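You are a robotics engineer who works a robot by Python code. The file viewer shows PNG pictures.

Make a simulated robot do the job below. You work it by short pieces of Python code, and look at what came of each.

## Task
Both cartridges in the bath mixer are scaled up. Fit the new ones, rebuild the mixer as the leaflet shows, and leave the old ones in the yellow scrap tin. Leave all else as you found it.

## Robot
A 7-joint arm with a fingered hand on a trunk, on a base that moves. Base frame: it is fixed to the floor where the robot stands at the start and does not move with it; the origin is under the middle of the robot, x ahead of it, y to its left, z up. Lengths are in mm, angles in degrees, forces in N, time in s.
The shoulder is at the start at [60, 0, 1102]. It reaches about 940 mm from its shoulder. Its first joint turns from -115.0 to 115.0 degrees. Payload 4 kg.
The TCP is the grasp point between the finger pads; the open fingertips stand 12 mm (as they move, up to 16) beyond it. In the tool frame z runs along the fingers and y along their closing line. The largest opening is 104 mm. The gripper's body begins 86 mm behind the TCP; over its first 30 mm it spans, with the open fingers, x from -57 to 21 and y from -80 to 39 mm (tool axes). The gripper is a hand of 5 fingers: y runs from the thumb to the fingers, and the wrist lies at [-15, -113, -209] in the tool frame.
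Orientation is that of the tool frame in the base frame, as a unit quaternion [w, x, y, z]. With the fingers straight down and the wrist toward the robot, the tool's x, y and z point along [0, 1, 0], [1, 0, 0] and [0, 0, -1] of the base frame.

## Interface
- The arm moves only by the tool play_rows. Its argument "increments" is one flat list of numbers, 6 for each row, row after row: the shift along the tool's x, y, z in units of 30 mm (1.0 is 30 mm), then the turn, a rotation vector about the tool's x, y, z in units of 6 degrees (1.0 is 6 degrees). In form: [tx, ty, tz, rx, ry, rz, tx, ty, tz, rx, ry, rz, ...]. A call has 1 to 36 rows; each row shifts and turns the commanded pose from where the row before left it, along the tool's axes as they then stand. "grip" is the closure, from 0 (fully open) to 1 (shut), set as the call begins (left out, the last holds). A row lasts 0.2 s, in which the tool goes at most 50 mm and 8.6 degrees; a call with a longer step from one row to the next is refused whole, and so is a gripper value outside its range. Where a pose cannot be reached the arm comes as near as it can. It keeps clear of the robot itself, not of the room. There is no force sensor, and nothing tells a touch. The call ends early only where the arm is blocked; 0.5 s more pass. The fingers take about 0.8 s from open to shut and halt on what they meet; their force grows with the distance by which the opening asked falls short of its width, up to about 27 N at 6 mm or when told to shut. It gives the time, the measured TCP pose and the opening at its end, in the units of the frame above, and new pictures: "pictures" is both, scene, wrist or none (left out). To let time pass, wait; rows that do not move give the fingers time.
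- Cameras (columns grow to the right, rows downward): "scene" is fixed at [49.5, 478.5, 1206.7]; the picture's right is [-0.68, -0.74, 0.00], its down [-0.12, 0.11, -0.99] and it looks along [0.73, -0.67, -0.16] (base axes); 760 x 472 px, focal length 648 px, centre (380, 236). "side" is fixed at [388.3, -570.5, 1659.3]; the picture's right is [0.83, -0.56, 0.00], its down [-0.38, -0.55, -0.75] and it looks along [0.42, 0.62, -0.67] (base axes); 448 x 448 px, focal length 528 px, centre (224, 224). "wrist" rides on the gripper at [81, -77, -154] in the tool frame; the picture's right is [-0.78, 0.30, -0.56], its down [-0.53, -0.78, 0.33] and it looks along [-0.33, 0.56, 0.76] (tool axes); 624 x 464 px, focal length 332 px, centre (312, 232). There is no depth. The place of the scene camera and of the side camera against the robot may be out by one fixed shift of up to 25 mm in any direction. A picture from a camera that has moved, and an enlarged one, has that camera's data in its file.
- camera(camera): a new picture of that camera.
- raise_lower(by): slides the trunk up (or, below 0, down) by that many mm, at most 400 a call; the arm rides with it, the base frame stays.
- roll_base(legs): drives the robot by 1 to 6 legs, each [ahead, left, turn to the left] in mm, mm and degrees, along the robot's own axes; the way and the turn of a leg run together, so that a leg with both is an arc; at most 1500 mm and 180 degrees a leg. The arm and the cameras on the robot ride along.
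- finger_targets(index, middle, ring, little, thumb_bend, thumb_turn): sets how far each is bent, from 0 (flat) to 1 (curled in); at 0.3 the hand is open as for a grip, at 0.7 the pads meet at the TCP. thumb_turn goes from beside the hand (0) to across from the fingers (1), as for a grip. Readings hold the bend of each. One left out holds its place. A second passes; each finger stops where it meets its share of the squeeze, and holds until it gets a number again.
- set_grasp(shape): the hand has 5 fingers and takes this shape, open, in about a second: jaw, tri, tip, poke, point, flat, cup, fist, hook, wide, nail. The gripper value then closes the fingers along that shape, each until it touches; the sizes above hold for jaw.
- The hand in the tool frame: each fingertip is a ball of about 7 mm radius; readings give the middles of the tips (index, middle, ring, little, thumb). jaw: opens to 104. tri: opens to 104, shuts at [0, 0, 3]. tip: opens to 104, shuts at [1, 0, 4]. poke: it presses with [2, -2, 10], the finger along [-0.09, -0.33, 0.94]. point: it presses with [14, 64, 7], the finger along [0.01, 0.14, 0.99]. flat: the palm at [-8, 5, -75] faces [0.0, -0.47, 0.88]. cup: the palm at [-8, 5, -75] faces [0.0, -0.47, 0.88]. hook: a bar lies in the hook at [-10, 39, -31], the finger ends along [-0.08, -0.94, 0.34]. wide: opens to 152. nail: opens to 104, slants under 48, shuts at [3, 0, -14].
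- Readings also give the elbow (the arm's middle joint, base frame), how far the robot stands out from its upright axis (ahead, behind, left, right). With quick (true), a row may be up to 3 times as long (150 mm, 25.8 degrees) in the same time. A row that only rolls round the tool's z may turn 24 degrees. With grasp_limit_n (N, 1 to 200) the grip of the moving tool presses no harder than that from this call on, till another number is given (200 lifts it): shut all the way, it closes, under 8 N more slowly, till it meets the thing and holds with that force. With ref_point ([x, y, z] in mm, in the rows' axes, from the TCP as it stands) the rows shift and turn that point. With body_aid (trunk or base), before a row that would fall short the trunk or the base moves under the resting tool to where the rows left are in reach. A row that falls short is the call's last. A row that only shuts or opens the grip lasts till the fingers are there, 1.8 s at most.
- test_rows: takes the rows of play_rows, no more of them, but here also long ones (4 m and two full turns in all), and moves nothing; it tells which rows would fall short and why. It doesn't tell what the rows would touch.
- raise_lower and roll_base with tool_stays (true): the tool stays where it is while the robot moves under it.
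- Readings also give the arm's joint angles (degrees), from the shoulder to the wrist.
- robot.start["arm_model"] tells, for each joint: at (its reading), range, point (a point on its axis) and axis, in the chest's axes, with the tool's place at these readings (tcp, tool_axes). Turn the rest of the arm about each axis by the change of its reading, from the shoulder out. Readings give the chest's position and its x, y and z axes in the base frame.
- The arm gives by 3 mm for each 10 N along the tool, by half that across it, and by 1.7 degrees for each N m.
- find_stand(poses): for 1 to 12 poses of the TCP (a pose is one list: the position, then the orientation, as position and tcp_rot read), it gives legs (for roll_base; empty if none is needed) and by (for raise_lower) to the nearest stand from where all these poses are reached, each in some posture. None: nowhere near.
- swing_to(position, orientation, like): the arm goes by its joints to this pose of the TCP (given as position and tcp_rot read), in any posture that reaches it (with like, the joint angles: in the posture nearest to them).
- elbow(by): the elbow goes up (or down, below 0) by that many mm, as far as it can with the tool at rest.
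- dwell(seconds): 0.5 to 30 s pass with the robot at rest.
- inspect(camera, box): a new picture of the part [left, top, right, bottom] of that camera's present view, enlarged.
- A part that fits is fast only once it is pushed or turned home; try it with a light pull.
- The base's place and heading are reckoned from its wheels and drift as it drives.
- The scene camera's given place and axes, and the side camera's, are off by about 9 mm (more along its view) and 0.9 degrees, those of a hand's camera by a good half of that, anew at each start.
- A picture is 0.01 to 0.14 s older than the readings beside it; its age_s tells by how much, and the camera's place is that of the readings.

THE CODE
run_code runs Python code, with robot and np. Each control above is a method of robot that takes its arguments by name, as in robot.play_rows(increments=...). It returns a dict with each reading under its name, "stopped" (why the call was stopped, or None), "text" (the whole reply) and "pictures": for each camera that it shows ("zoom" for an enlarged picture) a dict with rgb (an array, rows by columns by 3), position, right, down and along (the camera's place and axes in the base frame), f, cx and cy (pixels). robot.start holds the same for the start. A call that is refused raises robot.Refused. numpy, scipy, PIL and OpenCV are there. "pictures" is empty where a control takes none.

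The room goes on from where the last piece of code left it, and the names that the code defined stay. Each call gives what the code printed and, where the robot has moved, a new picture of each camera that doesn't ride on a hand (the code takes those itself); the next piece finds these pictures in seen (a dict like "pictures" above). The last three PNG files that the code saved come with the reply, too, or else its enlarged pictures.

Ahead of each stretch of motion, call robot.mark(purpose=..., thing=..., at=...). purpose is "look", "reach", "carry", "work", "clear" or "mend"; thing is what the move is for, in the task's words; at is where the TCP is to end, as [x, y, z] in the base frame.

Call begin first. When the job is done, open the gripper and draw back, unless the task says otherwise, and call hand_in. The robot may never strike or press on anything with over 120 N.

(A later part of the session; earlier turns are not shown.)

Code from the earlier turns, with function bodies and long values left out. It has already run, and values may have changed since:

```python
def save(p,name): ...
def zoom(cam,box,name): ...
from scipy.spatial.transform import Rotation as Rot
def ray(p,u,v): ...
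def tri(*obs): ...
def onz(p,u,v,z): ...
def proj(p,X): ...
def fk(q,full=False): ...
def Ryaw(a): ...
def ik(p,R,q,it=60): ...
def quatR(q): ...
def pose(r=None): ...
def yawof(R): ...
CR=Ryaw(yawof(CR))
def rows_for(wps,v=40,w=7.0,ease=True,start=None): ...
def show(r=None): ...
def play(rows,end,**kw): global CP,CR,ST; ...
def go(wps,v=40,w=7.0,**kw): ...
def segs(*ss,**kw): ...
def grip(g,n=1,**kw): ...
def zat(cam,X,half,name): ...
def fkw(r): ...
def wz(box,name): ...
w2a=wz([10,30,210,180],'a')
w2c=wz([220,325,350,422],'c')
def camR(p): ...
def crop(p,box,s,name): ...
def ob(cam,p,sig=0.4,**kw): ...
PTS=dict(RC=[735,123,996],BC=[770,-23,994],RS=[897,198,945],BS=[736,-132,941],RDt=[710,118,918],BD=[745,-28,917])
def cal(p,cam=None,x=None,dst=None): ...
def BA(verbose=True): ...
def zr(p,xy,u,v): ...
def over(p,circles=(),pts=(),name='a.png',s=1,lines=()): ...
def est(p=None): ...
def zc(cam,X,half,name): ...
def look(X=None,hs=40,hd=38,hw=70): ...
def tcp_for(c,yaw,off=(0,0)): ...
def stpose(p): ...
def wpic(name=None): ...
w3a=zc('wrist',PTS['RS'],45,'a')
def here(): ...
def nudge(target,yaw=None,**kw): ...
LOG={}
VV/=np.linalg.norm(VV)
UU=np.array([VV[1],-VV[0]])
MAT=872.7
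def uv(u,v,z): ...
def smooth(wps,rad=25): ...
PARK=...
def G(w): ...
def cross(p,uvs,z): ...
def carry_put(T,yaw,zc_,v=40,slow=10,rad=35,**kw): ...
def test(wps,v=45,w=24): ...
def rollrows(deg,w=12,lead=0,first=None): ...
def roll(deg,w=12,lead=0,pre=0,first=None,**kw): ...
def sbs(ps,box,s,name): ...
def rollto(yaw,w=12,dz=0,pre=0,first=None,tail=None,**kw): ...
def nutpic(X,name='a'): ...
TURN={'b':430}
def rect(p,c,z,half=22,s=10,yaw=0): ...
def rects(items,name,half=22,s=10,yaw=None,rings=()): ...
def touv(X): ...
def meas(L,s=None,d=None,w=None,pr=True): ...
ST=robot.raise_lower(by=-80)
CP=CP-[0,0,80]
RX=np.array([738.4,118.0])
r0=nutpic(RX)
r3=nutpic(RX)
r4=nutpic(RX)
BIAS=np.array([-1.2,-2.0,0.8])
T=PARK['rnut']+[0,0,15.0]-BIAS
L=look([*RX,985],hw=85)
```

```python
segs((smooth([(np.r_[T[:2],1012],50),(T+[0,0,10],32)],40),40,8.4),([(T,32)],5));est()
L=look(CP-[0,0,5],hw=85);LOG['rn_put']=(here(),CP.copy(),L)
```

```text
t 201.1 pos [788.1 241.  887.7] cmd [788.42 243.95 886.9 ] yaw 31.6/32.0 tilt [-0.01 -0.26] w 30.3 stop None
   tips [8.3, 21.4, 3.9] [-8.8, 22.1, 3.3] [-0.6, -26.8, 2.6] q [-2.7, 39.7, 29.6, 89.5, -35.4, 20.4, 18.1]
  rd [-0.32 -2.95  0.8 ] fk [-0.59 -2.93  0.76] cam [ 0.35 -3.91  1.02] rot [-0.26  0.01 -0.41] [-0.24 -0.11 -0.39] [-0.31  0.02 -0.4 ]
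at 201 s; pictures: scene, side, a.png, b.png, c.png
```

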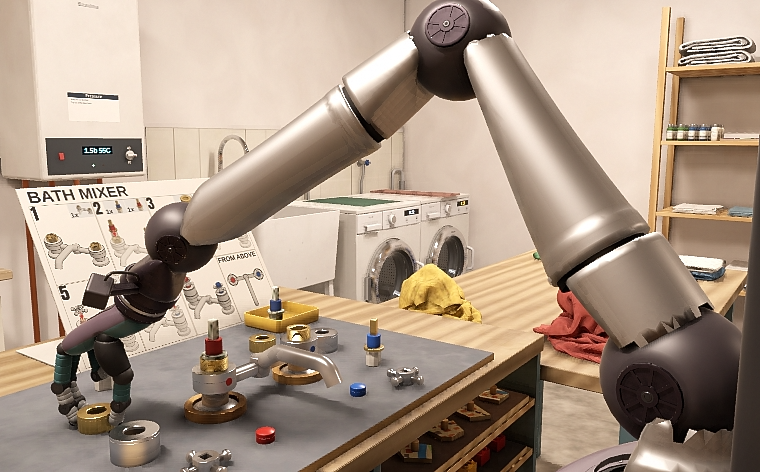

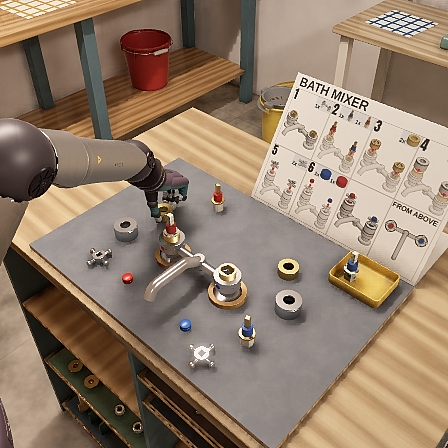

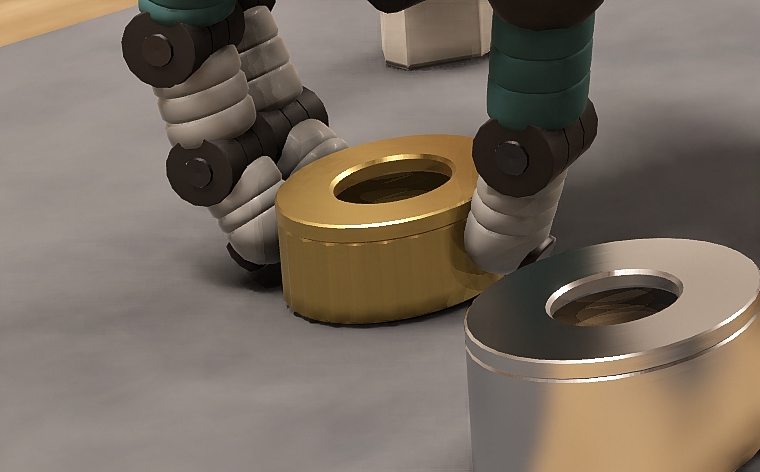

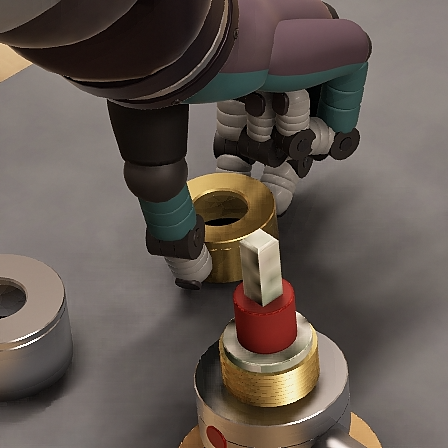

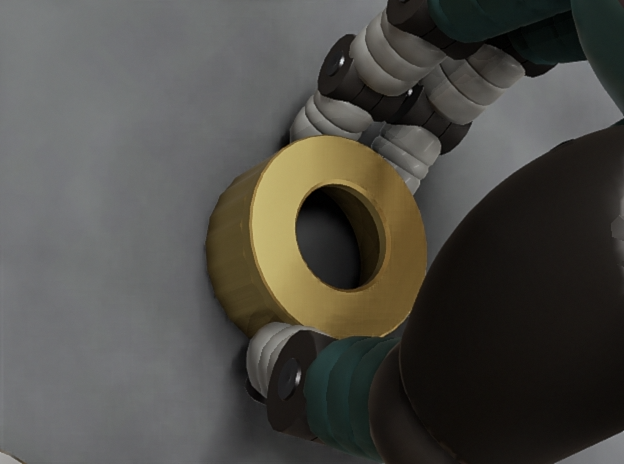

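```python
robot.mark(purpose='clear',thing='red side nut',at=list(CP+[0,0,40]))
grip(G(52))
LOG['rn_free']=(here(),CP.copy(),look(CP-[0,0,5],hw=85))
BIAS=np.array([-0.9,-2.2,0.7])
g=tcp_for([*RX,959.5],13,(0,0))
robot.mark(purpose='reach',thing='old red cartridge',at=list(g))
segs((smooth([(CP+[0,0,35],32),(np.r_[CP[:2],1012],25),(np.r_[g[:2],1014]-BIAS,13),(g-BIAS+[0,0,20],13)],45),42,8.4),([(g-BIAS,13)],12));est()
L=look([*RX,955],hw=80);LOG['rold_pre']=(here(),CP.copy(),L)
```

```text
t 202.7 pos [788.  240.9 887.3] cmd [788.42 243.95 886.9 ] yaw 31.6/32.0 tilt [ 0.09 -0.31] w 52.7 stop None
   tips [7.7, 33.1, 4.2] [-8.9, 32.6, 4.1] [-0.5, -35.0, 3.1] q [-2.8, 39.7, 29.5, 89.6, -35.4, 20.3, 18.1]
t 205.4 pos [737.9 117.7 958.1] cmd [739.3 120.2 958.8] yaw 12.7/13.0 tilt [0.16 0.02] w 52.4 stop None
   tips [7.7, 33.1, 4.2] [-8.9, 32.6, 4.1] [-0.5, -35.0, 3.1] q [7.3, 18.4, 26.6, 105.8, -26.7, 22.2, 24.3]
  rd [-1.4 -2.5 -0.7] fk [-1.78 -3.32 -0.1 ] cam [-1.41 -3.12 -0.24] rot [ 0.02 -0.16 -0.34] [-0.07 -0.12 -0.32] [-0.18 -0.09 -0.27]
at 205 s; pictures: scene, side, a.png, b.png, c.png
```

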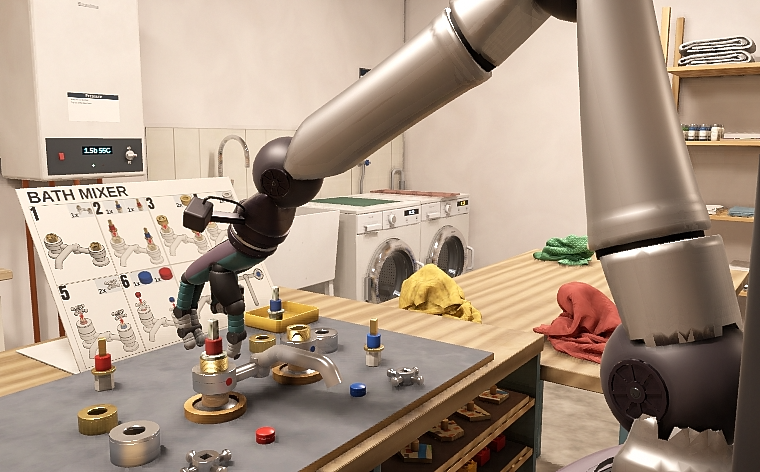

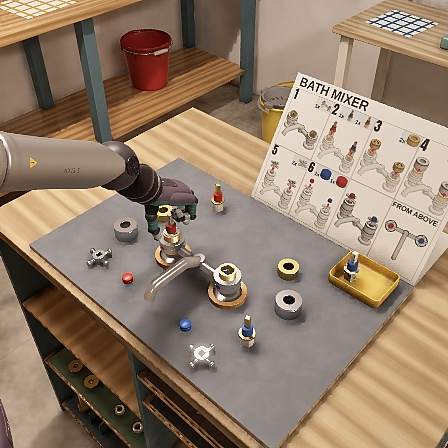

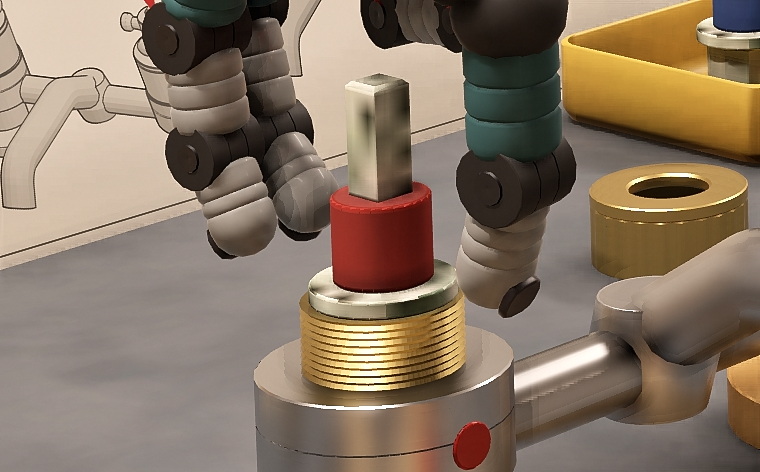

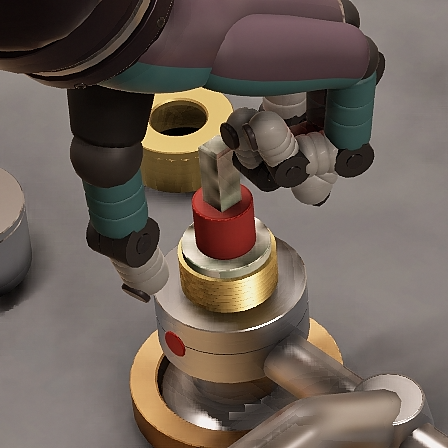

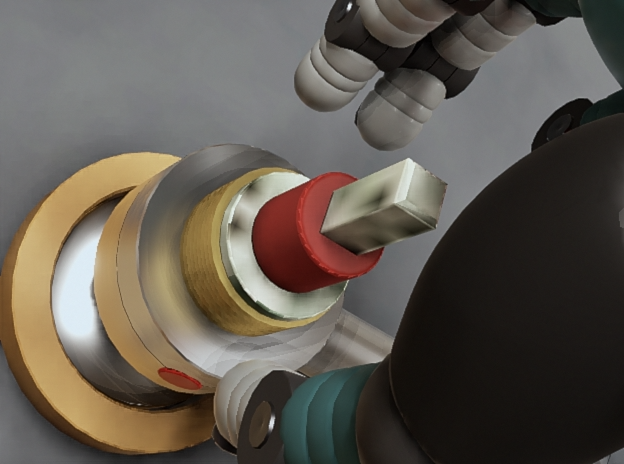

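```python
go([(CP+[0.8,0.3,1.2],CR)],grip=G(30))
grip(1.0,grasp_limit_n=10);est()
LOG['rold_grip']=(here(),CP.copy(),look([*RX,955],hw=80))
robot.mark(purpose='work',thing='old red cartridge',at=list(CP+[0,0,40]))
go([(CP+[0,0,40],CR)],v=8);est()
L=look([*RX,965],hw=90);LOG['rold_up']=(here(),CP.copy(),L)
swr=zc('wrist',[*RX,950],39,'d')
rects([(swr,RX,942.7),(L[1],RX,942.7),(L[0],RX,942.7)],'c.png',rings=[16.2])
```

```text
t 206.2 pos [738.7 117.3 961.8] cmd [740.1 120.5 960. ] yaw 12.5/13.0 tilt [0.16 0.02] w 31.0 stop None
   tips [8.9, 22.0, 4.5] [-7.5, 22.7, 4.2] [0.6, -24.4, 3.4] q [7.6, 18.2, 26.9, 105.5, -26.3, 22.6, 23.9]
t 207.9 pos [738.7 117.3 961.5] cmd [740.1 120.5 960. ] yaw 12.7/13.0 tilt [0.16 0.02] w 15.9 stop None
   tips [8.0, 12.3, 4.4] [-9.6, 13.1, 4.6] [-0.6, -14.5, 2.6] q [7.5, 18.3, 26.9, 105.5, -26.3, 22.6, 23.9]
  rd [-1.4 -3.2  1.5] fk [-2.02 -2.91  1.13] cam [-1.   -3.4  -0.21] rot [ 0.02 -0.16 -0.34] [-0.03 -0.11 -0.27] [-0.12 -0.03 -0.3 ]
t 209.5 pos [ 739.1  119.5 1000.7] cmd [ 740.1  120.5 1000. ] yaw 12.5/13.0 tilt [0.16 0.02] w 12.3 stop None
   tips [8.0, 12.3, 4.4] [-9.6, 13.1, 4.6] [0.4, -15.1, 2.7] q [12.7, 15.7, 32.9, 102.1, -22.6, 29.0, 20.1]
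  rd [-1.  -1.   0.7] fk [-1.52 -2.87  0.75] cam [-1.09 -2.68  0.55] rot [ 0.02 -0.16 -0.5 ] [-0.09 -0.01 -0.4 ] [-0.08 -0.16 -0.42]
at 210 s; pictures: scene, side, b.png, d.png, c.png
```

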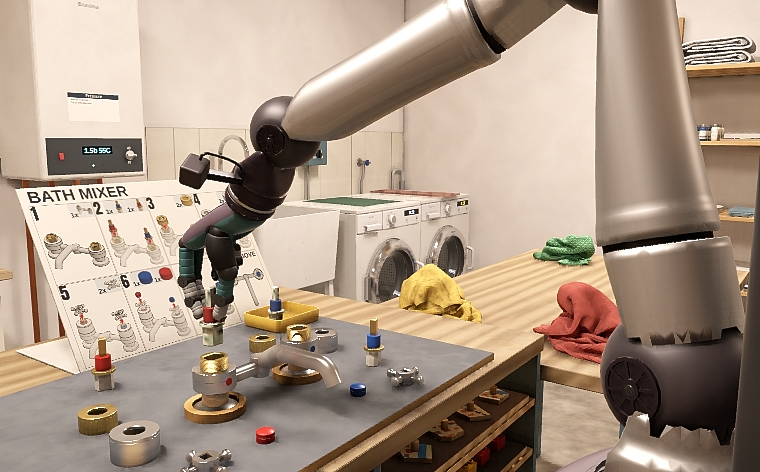

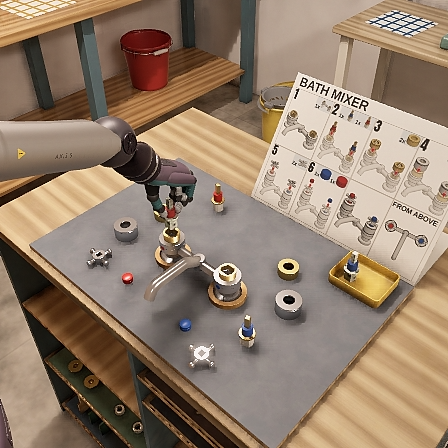

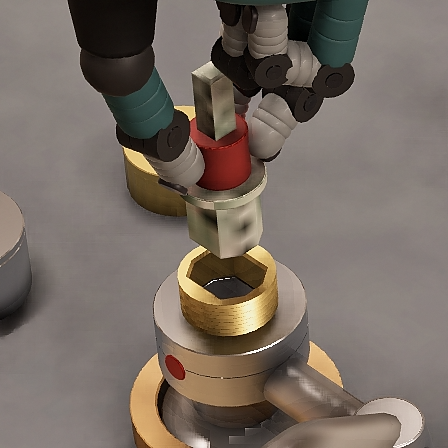

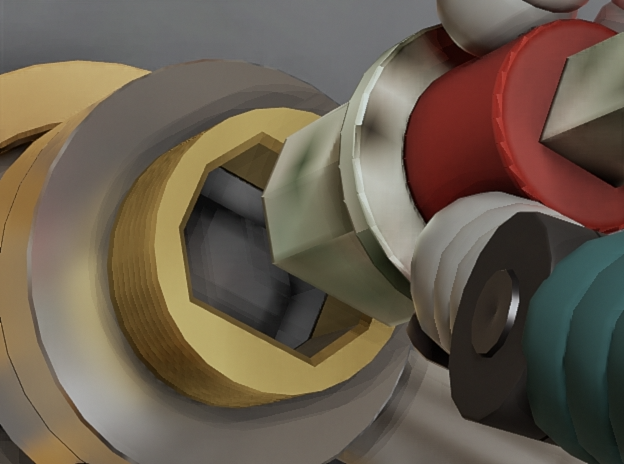

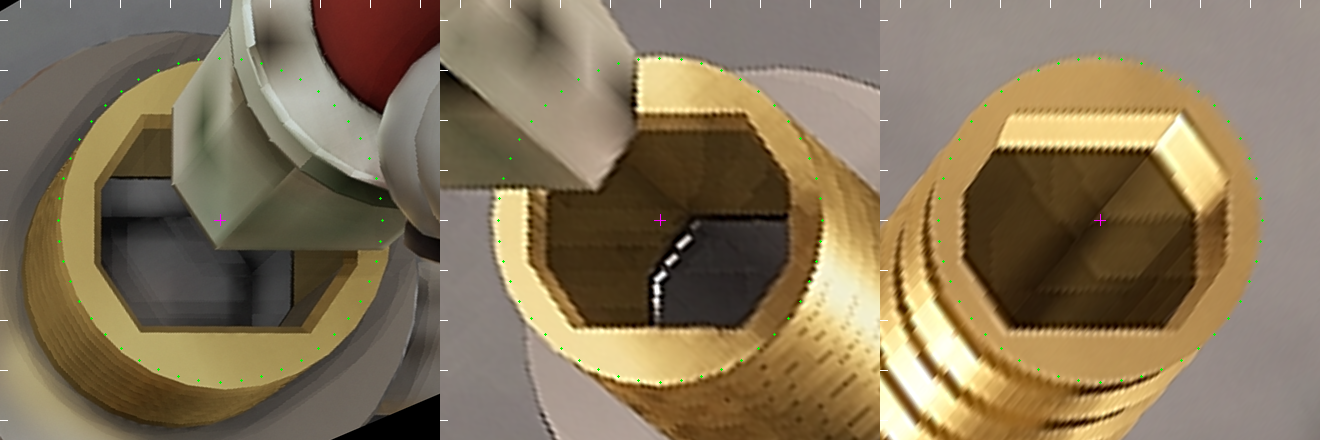

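```python
BIAS=np.array([-1.3,-2.3,0.9])
T=uv(192,-276,876.3+41.6)-BIAS
robot.mark(purpose='carry',thing='old red cartridge',at=list(T))
segs((smooth([(np.r_[T[:2],1008],3),(T+[0,0,10],3)],35),45),([(T,3)],5));est()
L=look(CP-[0,0,18],hw=90)
```

```text
t 212.8 pos [1000.1 -184.9  917.7] cmd [1003.89 -179.8   917.  ] yaw 2.8/3.0 tilt [ 0.08 -0.08] w 12.4 stop None
   tips [8.0, 12.3, 4.4] [-9.6, 13.1, 4.6] [0.4, -15.1, 2.7] q [24.1, 66.6, 31.0, 32.7, -19.8, 48.2, -14.2]
  rd [-3.79 -5.1   0.7 ] fk [-4.01 -5.63  2.04] cam [-4.31 -6.29  2.11] rot [-0.08 -0.08 -0.25] [-0.04 -0.27 -0.31] [ 0.   -0.22 -0.44]
at 213 s; pictures: scene, side, a.png, b.png, c.png
```

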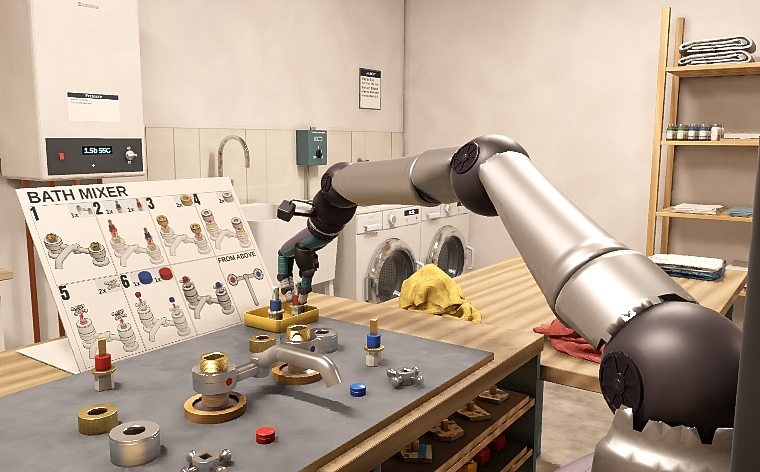

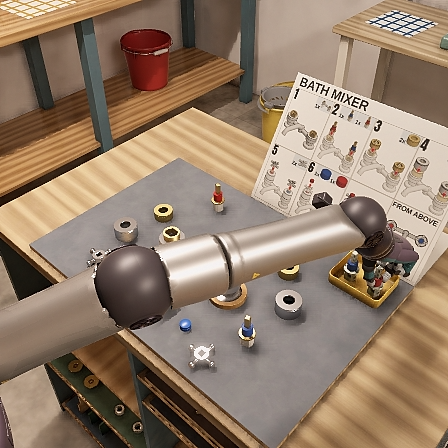

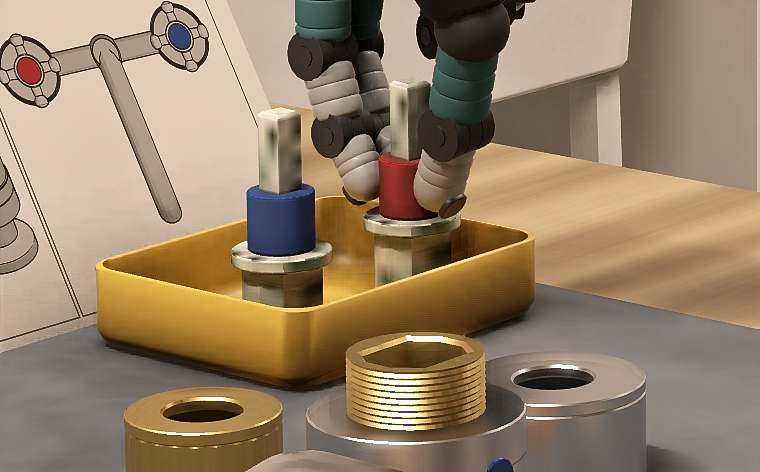

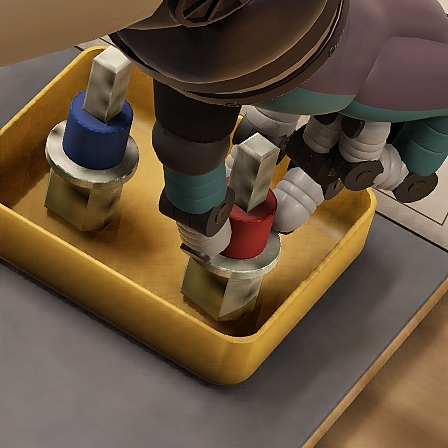

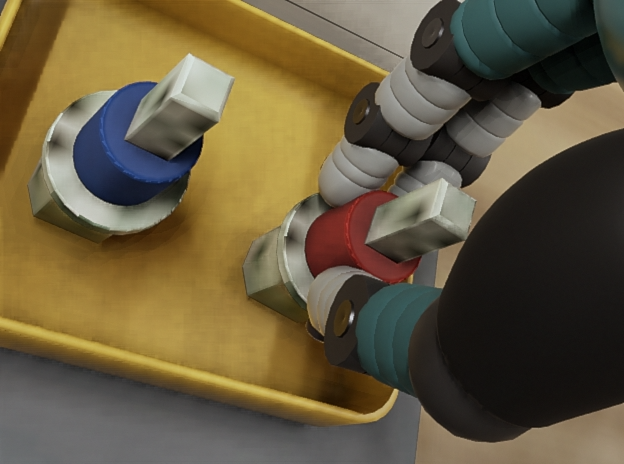

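```python
robot.mark(purpose='clear',thing='old red cartridge',at=list(CP+[0,0,50]))
grip(G(42));est()
Lt=look(CP-[0,0,18],hw=90)
BA()
BS=PTS['BS'];RS=PTS['RS']
nbs=zc('scene',[*BS[:2],905],39,'d');nbd=zc('side',[*BS[:2],905],37,'d');nrs=zc('scene',[*RS[:2],905],39,'d');nrd=zc('side',[*RS[:2],905],37,'d')
rects([(nbs,BS,MAT),(nbd,BS,MAT),(w2c,BS,MAT),(w2c,BS,943)],'b.png',half=17,s=9,yaw=0)
rects([(nrs,RS,MAT),(nrd,RS,MAT),(w3a,RS,MAT),(w2a,RS,942.7)],'c.png',half=17,s=9,yaw=0)
save(Lt[1],'a.png')
```

```text
t 215.2 pos [1000.2 -184.6  917.6] cmd [1003.89 -179.8   917.  ] yaw 2.8/3.0 tilt [-0.08 -0.08] w 42.7 stop None
   tips [9.1, 27.7, 4.2] [-9.7, 28.4, 4.0] [-0.4, -30.5, 3.1] q [24.1, 66.5, 30.9, 33.0, -19.8, 48.0, -14.1]
  rd [-3.69 -4.8   0.6 ] fk [-4.31 -5.04  1.38] cam [-4.2  -5.05  1.15] rot [-0.08  0.08 -0.25] [-0.08 -0.26 -0.32] [-0.09 -0.16 -0.31]
RC [738.45 117.81 994.12] [0.58 0.5  0.73]
BC [771.3  -28.7  994.39] [0.49 0.4  0.56]
RS [900.52 193.4  942.4 ] [0.98 0.85 0.9 ]
BS [ 735.61 -138.14  943.12] [0.66 0.53 0.66]
RDt [712.74 112.17 916.91] [0.64 0.59 0.76]
BD [745.89 -34.44 917.13] [0.56 0.45 0.65]
bcap [665.1  -48.13 884.04] [0.63 0.6  0.68]
BT [771.29 -28.5  989.17] [0.56 0.46 0.61]
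RC2 [738.54 117.57 994.04] [0.58 0.48 0.71]
RT [738.22 117.61 988.11] [0.59 0.49 0.73]
RT2 [738.42 117.63 988.27] [0.53 0.48 0.68]
{'scene': array([-2.46, -1.28, -2.71,  0.61, -0.27, -0.5 ]), 'side': array([  0.94,  -4.05, -13.52,   0.14,   0.05,   0.43]), 'wrist': array([-4.49, -1.42,  2.03, -0.27, -0.  ,  0.64])} 36.61315330898243
   wrist t4 [-0.24  0.72]
   scene t0 [0.71 1.08]
   scene t4 [1.13 0.2 ]
   side t4 [ 1.02 -2.25]
   side t4 [ 0.21 -1.22]
   wrist t1 [-1.22  0.93]
   wrist t0 [ 0.67 -0.58]
   scene t4 [0.69 0.28]
   wrist t0 [0.77 0.19]
   wrist t1 [ 0.71 -0.18]
{5.4: array([ 0.1 ,  0.19,  0.07,  0.01, -0.02, -0.02]), 1.9: array([ 0.18, -0.2 ,  0.16,  0.  , -0.01, -0.  ]), 7.7: array([-0.07, -0.31,  0.09,  0.  , -0.  , -0.01]), 16.1: array([-0.06,  0.06, -0.06,  0.  , -0.  , -0.  ]), 19.1: array([-0.27, -0.37, -0.22, -0.01,  0.01,  0.01]), 114.1: array([ 0.14,  0.12,  0.04, -0.  ,  0.  , -0.  ]), 124.9: array([-0.17,  0.69, -0.03,  0.  ,  0.  , -0.  ]), 147.2: array([ 0.15, -0.1 , -0.01, -0.  , -0.  ,  0.  ])}
at 215 s; pictures: scene, side, b.png, c.png, a.png
```

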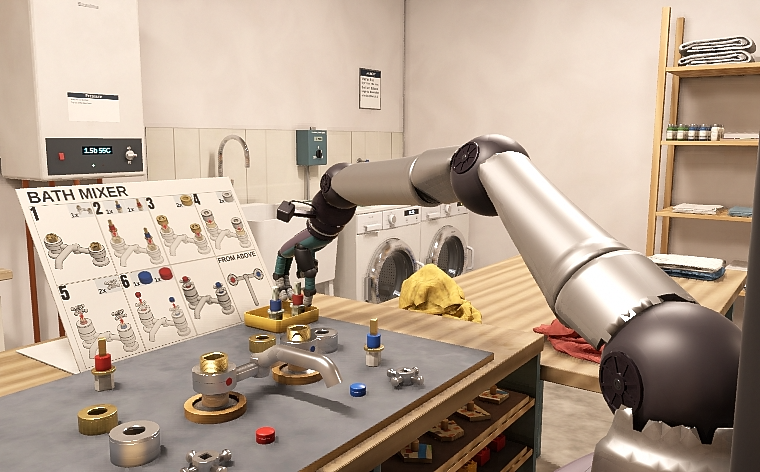

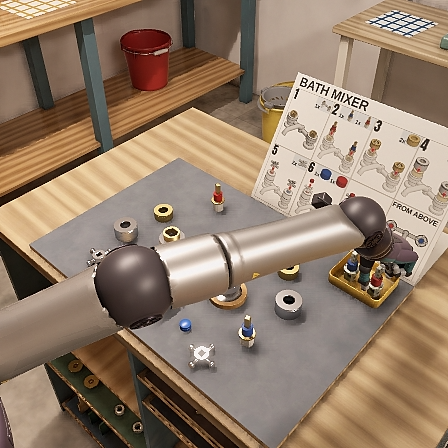

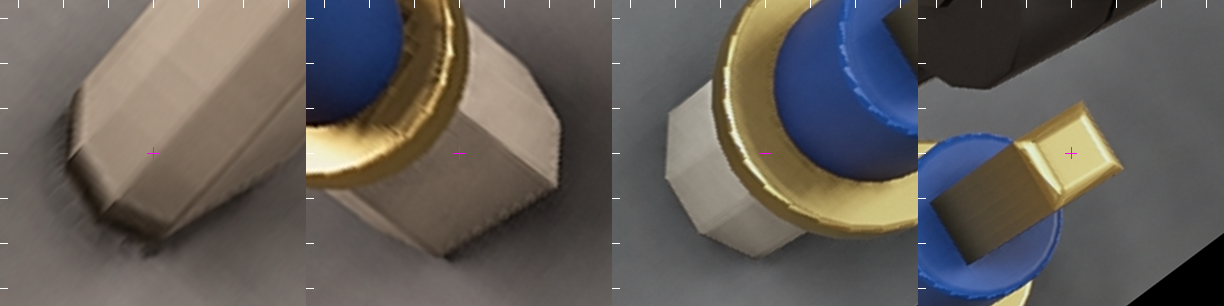

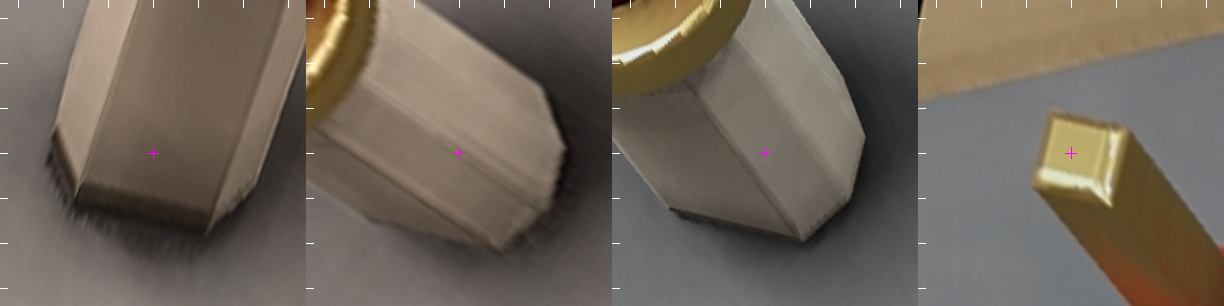

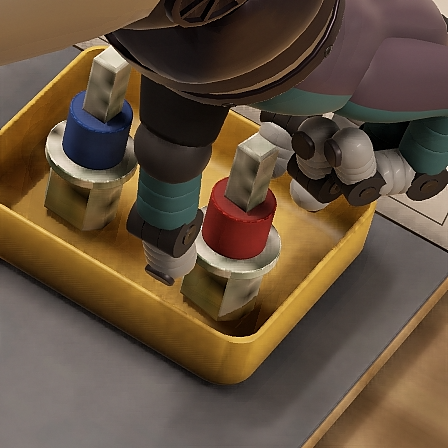

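```python
CR=Ryaw(yawof(CR)-0.3);CP=CP+np.array([-2.5,-3.0,0.7]);BIAS=np.zeros(3)
g=tcp_for([*BS[:2],913.2],32.5,(0,-0.3))
robot.mark(purpose='reach',thing='new blue cartridge',at=list(g))
segs((smooth([(np.r_[CP[:2],978],3),(np.r_[g[:2],975],32.5),(g+[0,0,14],32.5)],25),42,8.4),([(g,32.5)],10));est()
L=look([*BS[:2],912],hw=80)
```

```text
t 218.1 pos [ 736.4 -139.7  910.7] cmd [ 735.86 -137.98  913.2 ] yaw 32.0/32.5 tilt [0.16 0.04] w 42.6 stop None
   tips [9.1, 27.7, 4.2] [-9.7, 28.4, 4.0] [-0.4, -30.5, 3.1] q [66.5, 40.9, 57.9, 99.7, -7.4, 32.0, -50.2]
  rd [ 0.54 -1.72 -2.5 ] fk [-0.54  0.45 -0.22] cam [ 0.11 -0.62 -0.03] rot [ 0.05 -0.16 -0.5 ] [-0.07 -0.15 -0.32] [-0.13 -0.21 -0.34]
at 218 s; pictures: scene, side, a.png, b.png, c.png
```

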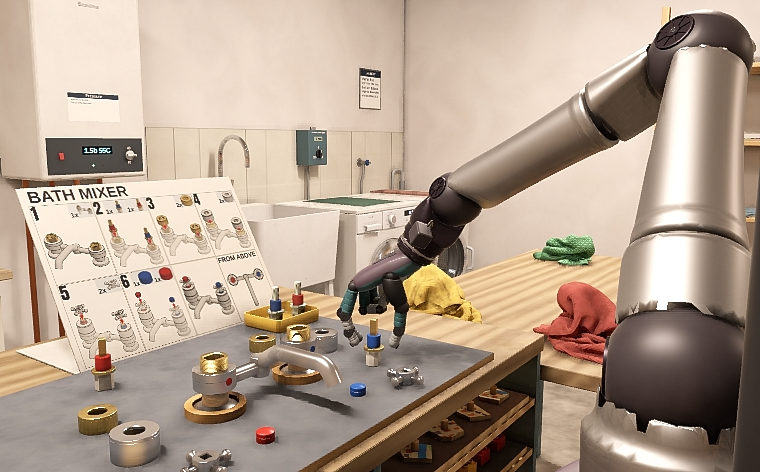

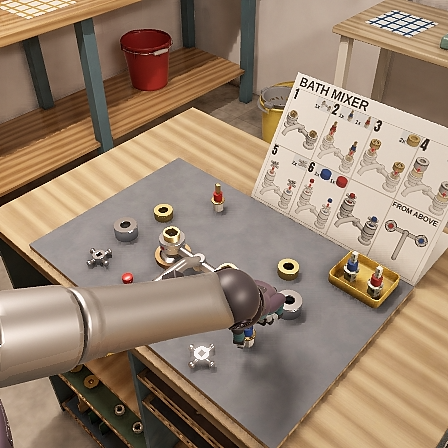

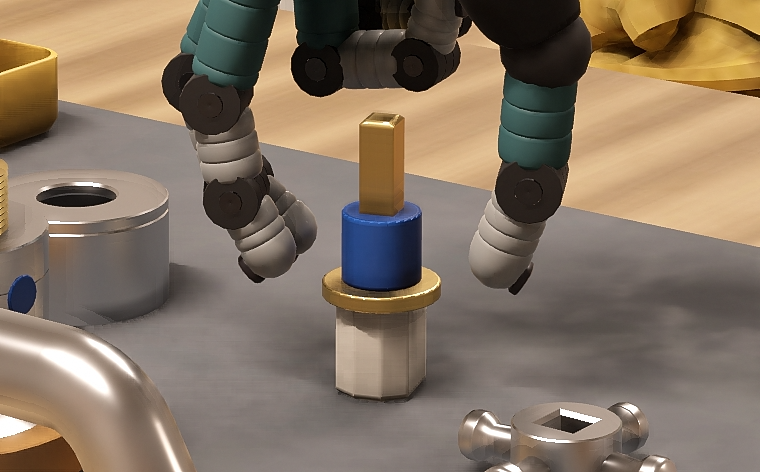

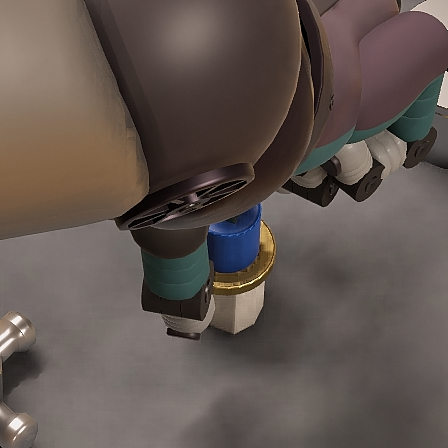

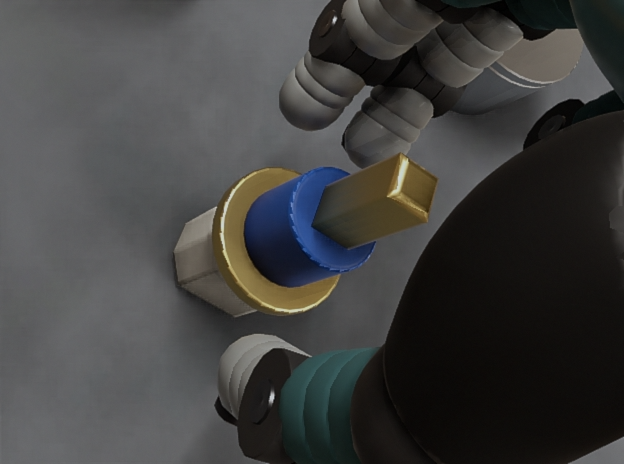

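```python
X=meas(L,(382,118),None,(417,188))
CR=Ryaw(yawof(CR)-0.2)
t,R=here();d=tcp_for([*X[:2],X[2]-30],32.5,(0,-0.3))-t;print(d)
go([(CP+d,32.5)],grip=G(30));est()
grip(1.0,grasp_limit_n=9);est()
L=look([*BS[:2],912],hw=80);LOG['bnew_grip']=(here(),CP.copy(),L)
```

```text
X [ 736.29 -138.18  942.93] res [0.7, 0.7] in tool [  0.08   0.63 -30.65] tcp [ 735.89 -138.61  912.28]
[0.65 0.59 0.65]
t 218.9 pos [ 737.6 -137.4  913.7] cmd [ 736.51 -137.38  913.85] yaw 32.8/32.5 tilt [ 0.05 -0.16] w 30.4 stop None
   tips [7.6, 20.7, 3.3] [-9.2, 21.4, 4.3] [-0.3, -21.1, 2.9] q [66.4, 41.1, 58.0, 99.3, -7.5, 32.6, -50.4]
  rd [ 1.09 -0.02 -0.15] fk [-0.69  0.04 -0.2 ] cam [ 1.04 -1.46 -0.62] rot [-0.16 -0.05  0.27] [-0.04 -0.    0.11] [-0.01 -0.11  0.15]
t 220.4 pos [ 737.6 -137.6  913.7] cmd [ 736.51 -137.38  913.85] yaw 32.5/32.5 tilt [ 0.1  -0.06] w 12.3 stop None
   tips [8.8, 12.1, 4.2] [-7.3, 13.2, 4.7] [0.8, -15.8, 2.6] q [66.4, 41.1, 58.1, 99.3, -7.5, 32.5, -50.5]
  rd [ 1.09 -0.22 -0.15] fk [-0.12  0.63  0.41] cam [ 0.95 -1.71 -0.64] rot [-0.06 -0.1   0.01] [-0.08 -0.19  0.22] [-0.02 -0.16  0.13]
at 220 s; pictures: scene, side, a.png, b.png, c.png
```

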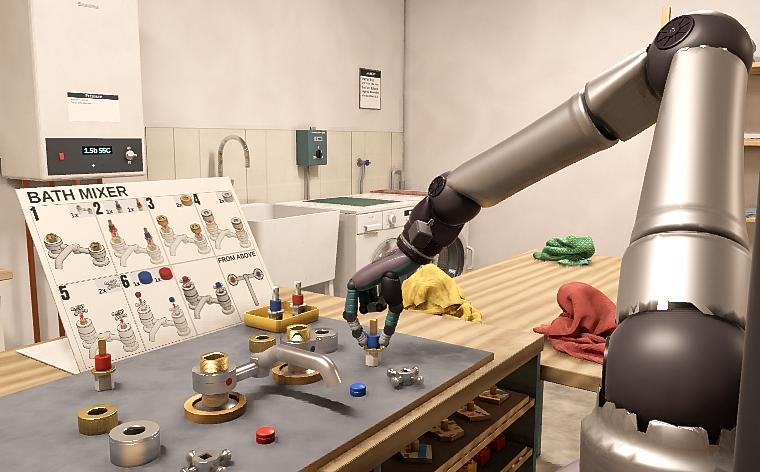

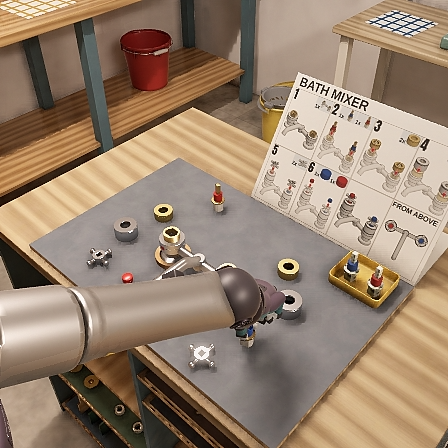

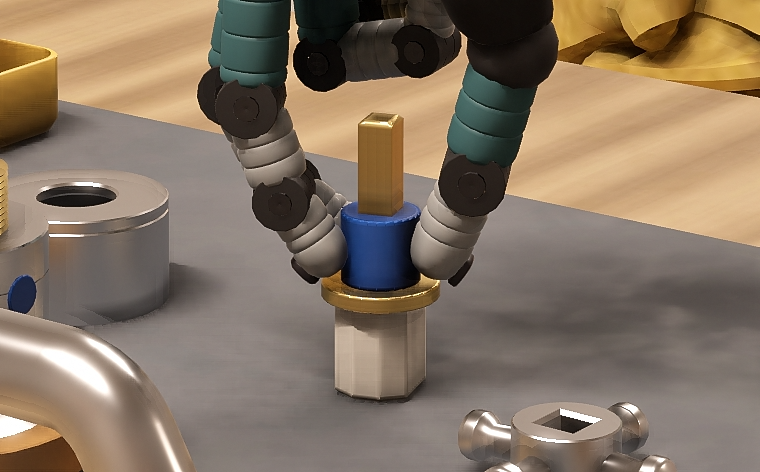

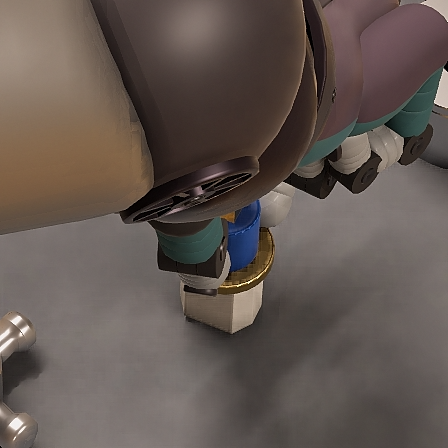

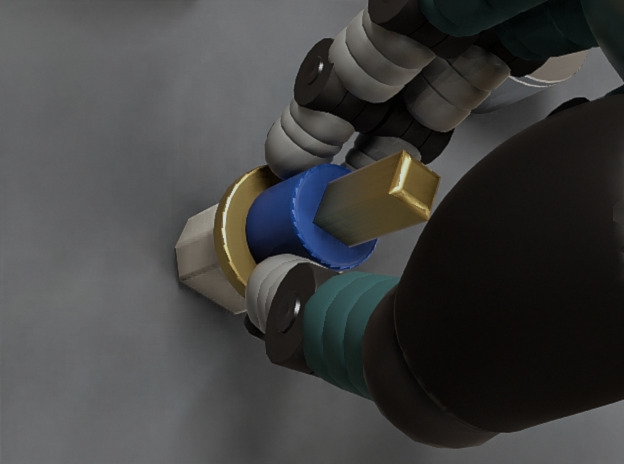

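```python
BX=np.array([770.8,-28.6])
T=np.r_[BX,989.0]
robot.mark(purpose='carry',thing='new blue cartridge',at=[*BX,959.6])
segs(([(CP+[0,0,10],32.5)],10),([(a,b) for a,b in smooth([(np.r_[CP[:2],1003],28),(np.r_[T[:2],1003],12.7),(T,12.7)],25)][0:],32,8));est()
L=look([*BX,962],hw=80)
```

```text
t 223.6 pos [770.  -28.6 988.6] cmd [770.8 -28.6 989. ] yaw 12.9/12.7 tilt [ 0.09 -0.07] w 12.4 stop None
   tips [7.5, 13.3, 4.6] [-8.9, 11.7, 4.2] [-0.5, -15.2, 2.8] q [41.5, 22.2, 44.4, 99.5, -10.6, 28.2, -9.6]
  rd [-0.8  0.  -0.4] fk [-1.68 -1.1  -0.01] cam [-1.75 -0.25  0.63] rot [-0.07 -0.09  0.21] [-0.01 -0.23  0.25] [-0.03 -0.19  0.32]
at 224 s; pictures: scene, side, a.png, b.png, c.png
```

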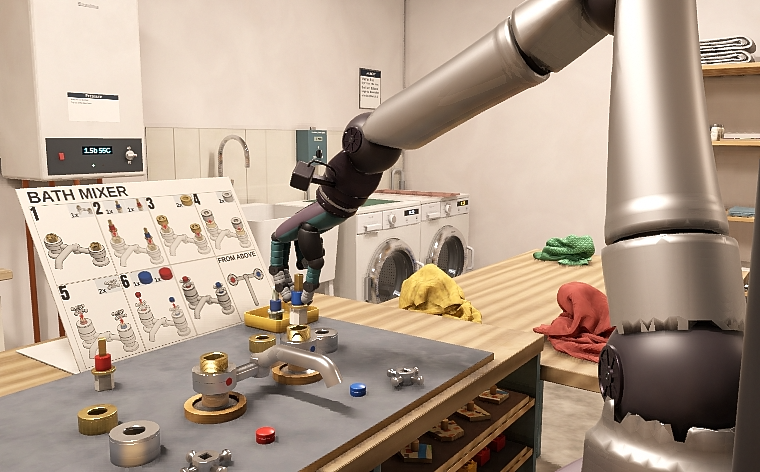

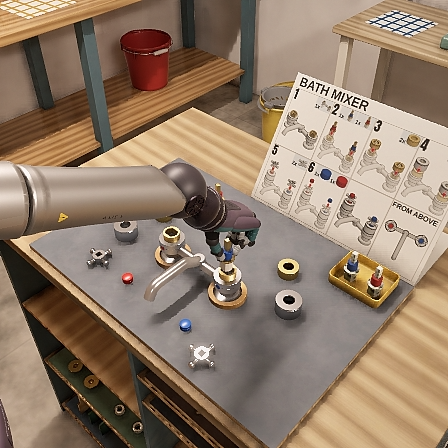

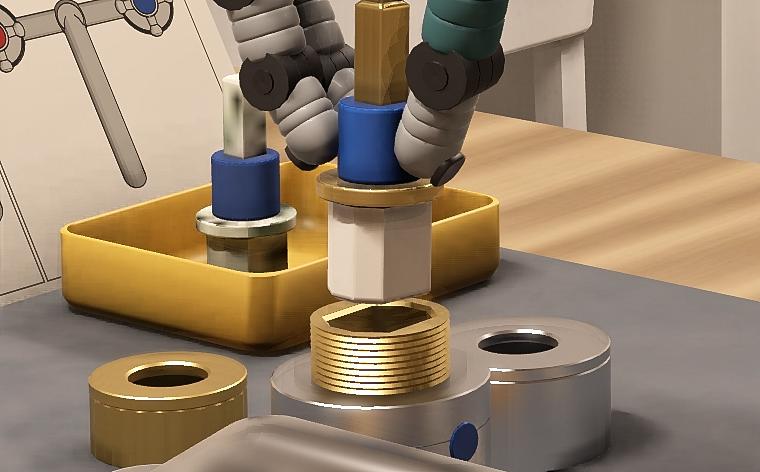

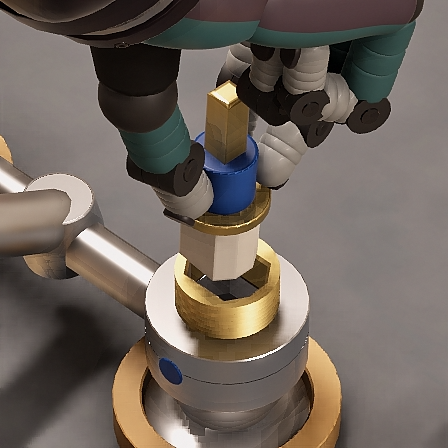

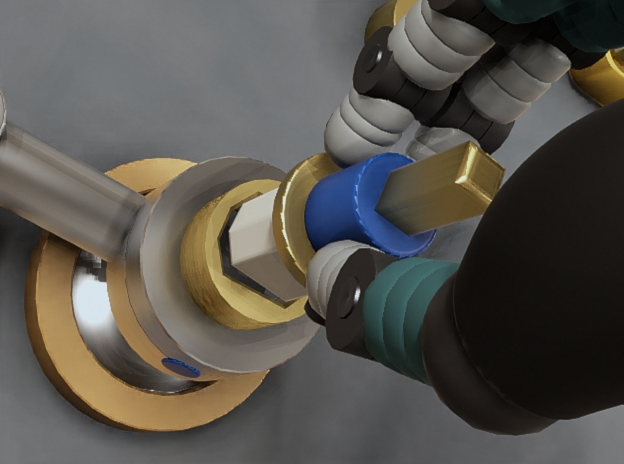

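```python
print([zr(L[0],BX,*x) for x in[(317,185),(444,185),(328,285),(431,283),(310,320),(450,315),(338,105)]])
print([zr(L[1],BX,*x) for x in[(181,252),(258,250),(174,275),(280,275),(206,95),(247,95)]])
sw=zc('wrist',[*BX,950],39,'d')
zb=here()[0][2]-40.7;print(zb)
rects([(sw,BX,942.7),(L[1],BX,942.7),(L[0],BX,942.7)],'a.png',rings=[16.2])
rects([(sw,BX,zb),(L[1],BX,zb),(L[0],BX,zb)],'b.png',rings=[11.9])
rects([(L[2],BX,zb+70),(L[1],BX,zb+70),(L[2],BX,zb+45)],'c.png',rings=[10])
```

```text
[(np.float64(975.3), 14.2), (np.float64(974.5), -15.5), (np.float64(950.9), 11.9), (np.float64(950.7), -12.3), (np.float64(942.6), 16.2), (np.float64(942.8), -16.7), (np.float64(994.4), 9.0)]
[(np.float64(950.1), 14.1), (np.float64(950.8), -9.6), (np.float64(939.9), 16.4), (np.float64(939.9), -16.5), (np.float64(1016.4), 6.1), (np.float64(1016.4), -6.0)]
948.3749650534021
at 224 s; pictures: a.png, b.png, c.png
```

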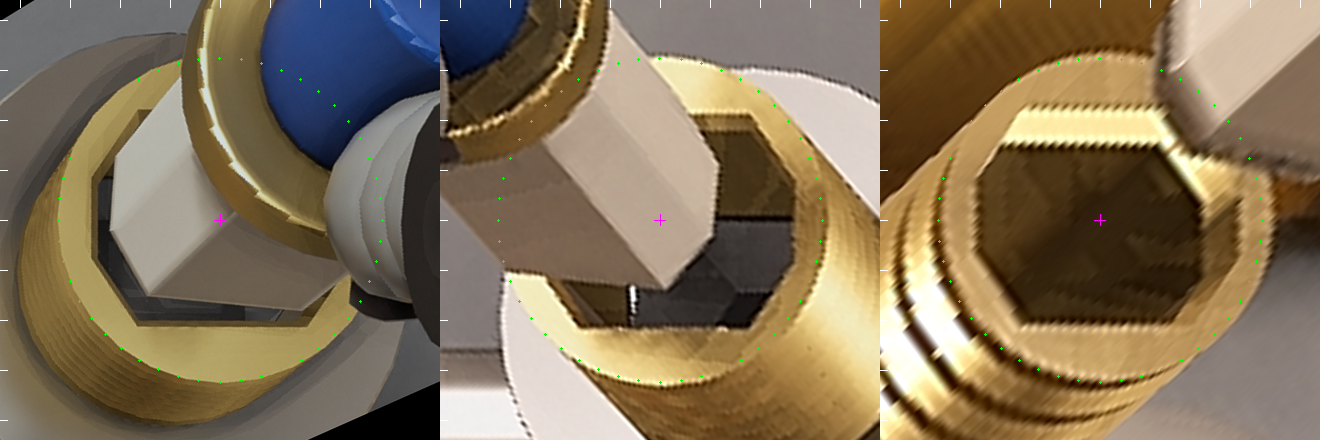

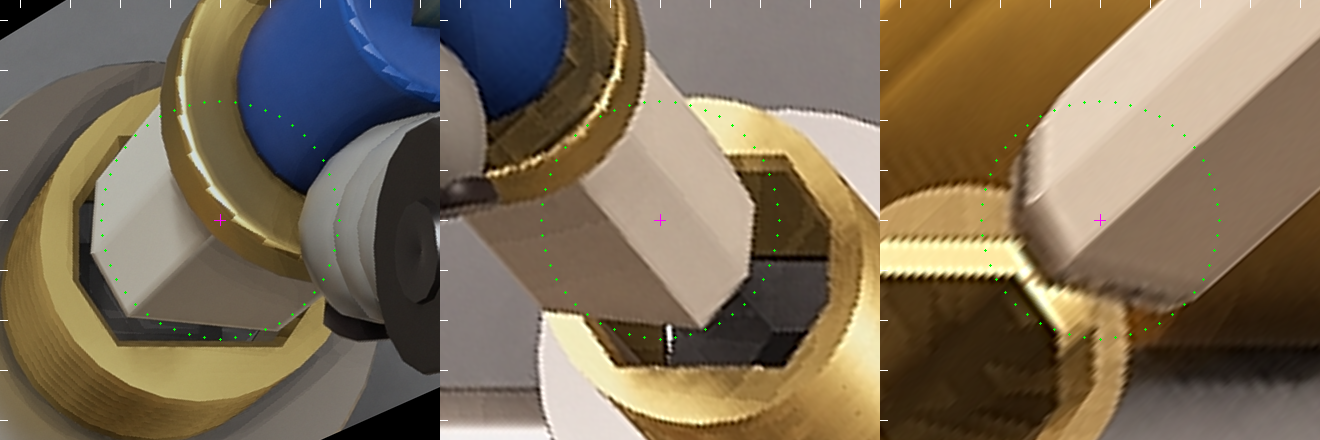

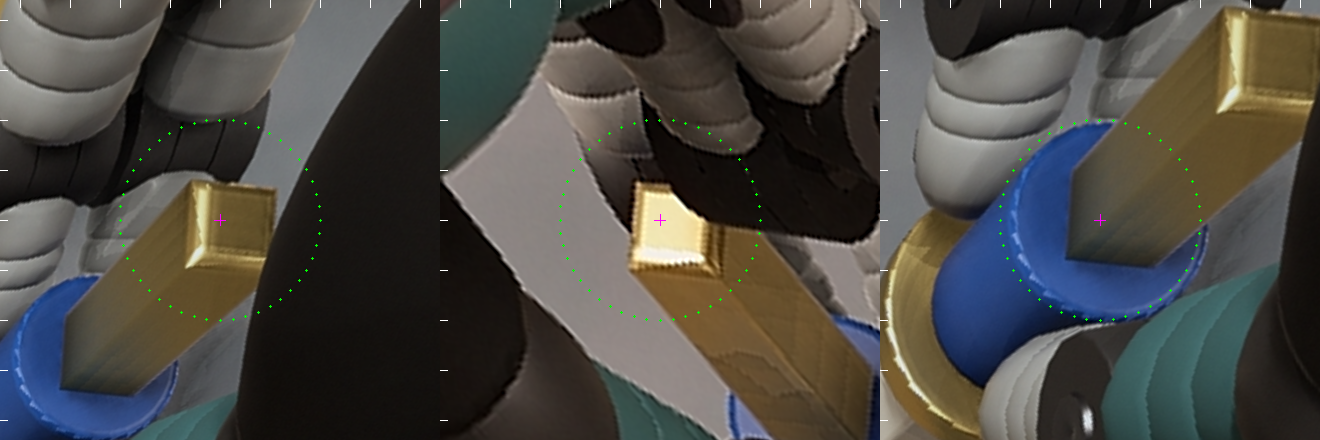

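```python
def duv(c,u,v,z):return np.r_[np.array(c[:2])+u*UU+v*VV,z]
def fixpose(Pb,Pt,dyaw,Q):
    """hand pose that takes the part's foot Pb to Q, its axis (Pb->Pt) upright, and turns it by dyaw"""
    a=(Pt-Pb)/np.linalg.norm(Pt-Pb);ax=np.cross(a,[0,0,1.]);D=Rot.from_euler('z',dyaw,degrees=True).as_matrix()@Rot.from_rotvec(ax).as_matrix()
    t,R=here();tn=Q+D@(t-Pb)
    return CP+(tn-t),D@CR
P,R=fixpose(duv(BX,-1.95,1.5,950),duv(BX,-0.5,-1.3,1018),5.8,duv(BX,0.1,-0.3,946))
go([(P,R)],v=3,w=3);est()
L=look([*BX,962],hw=80);sw=zc('wrist',[*BX,950],39,'d')
zb=946
rects([(sw,BX,zb),(L[1],BX,zb),(L[0],BX,zb)],'b.png',rings=[11.9])
rects([(L[2],BX,zb+68),(L[1],BX,zb+68),(sw,BX,942.7)],'c.png',rings=[16.2]);save(L[0],'a.png')
```

```text
t 224.8 pos [770.4 -28.4 986.8] cmd [772.04 -28.55 985.04] yaw 18.4/18.5 tilt [ 1.91 -1.66] w 12.4 stop None
   tips [8.7, 13.1, 3.1] [-8.4, 12.0, 3.9] [-0.5, -15.2, 2.8] q [44.7, 23.6, 47.9, 100.1, -10.2, 26.9, -16.7]
  rd [-1.64  0.15  1.76] fk [-2.33 -2.1   0.37] cam [-2.23 -0.84  1.86] rot [ 0.19 -0.01 -0.1 ] [ 0.15 -0.04 -0.07] [ 0.18 -0.06 -0.02]
at 225 s; pictures: scene, side, b.png, c.png, a.png
```

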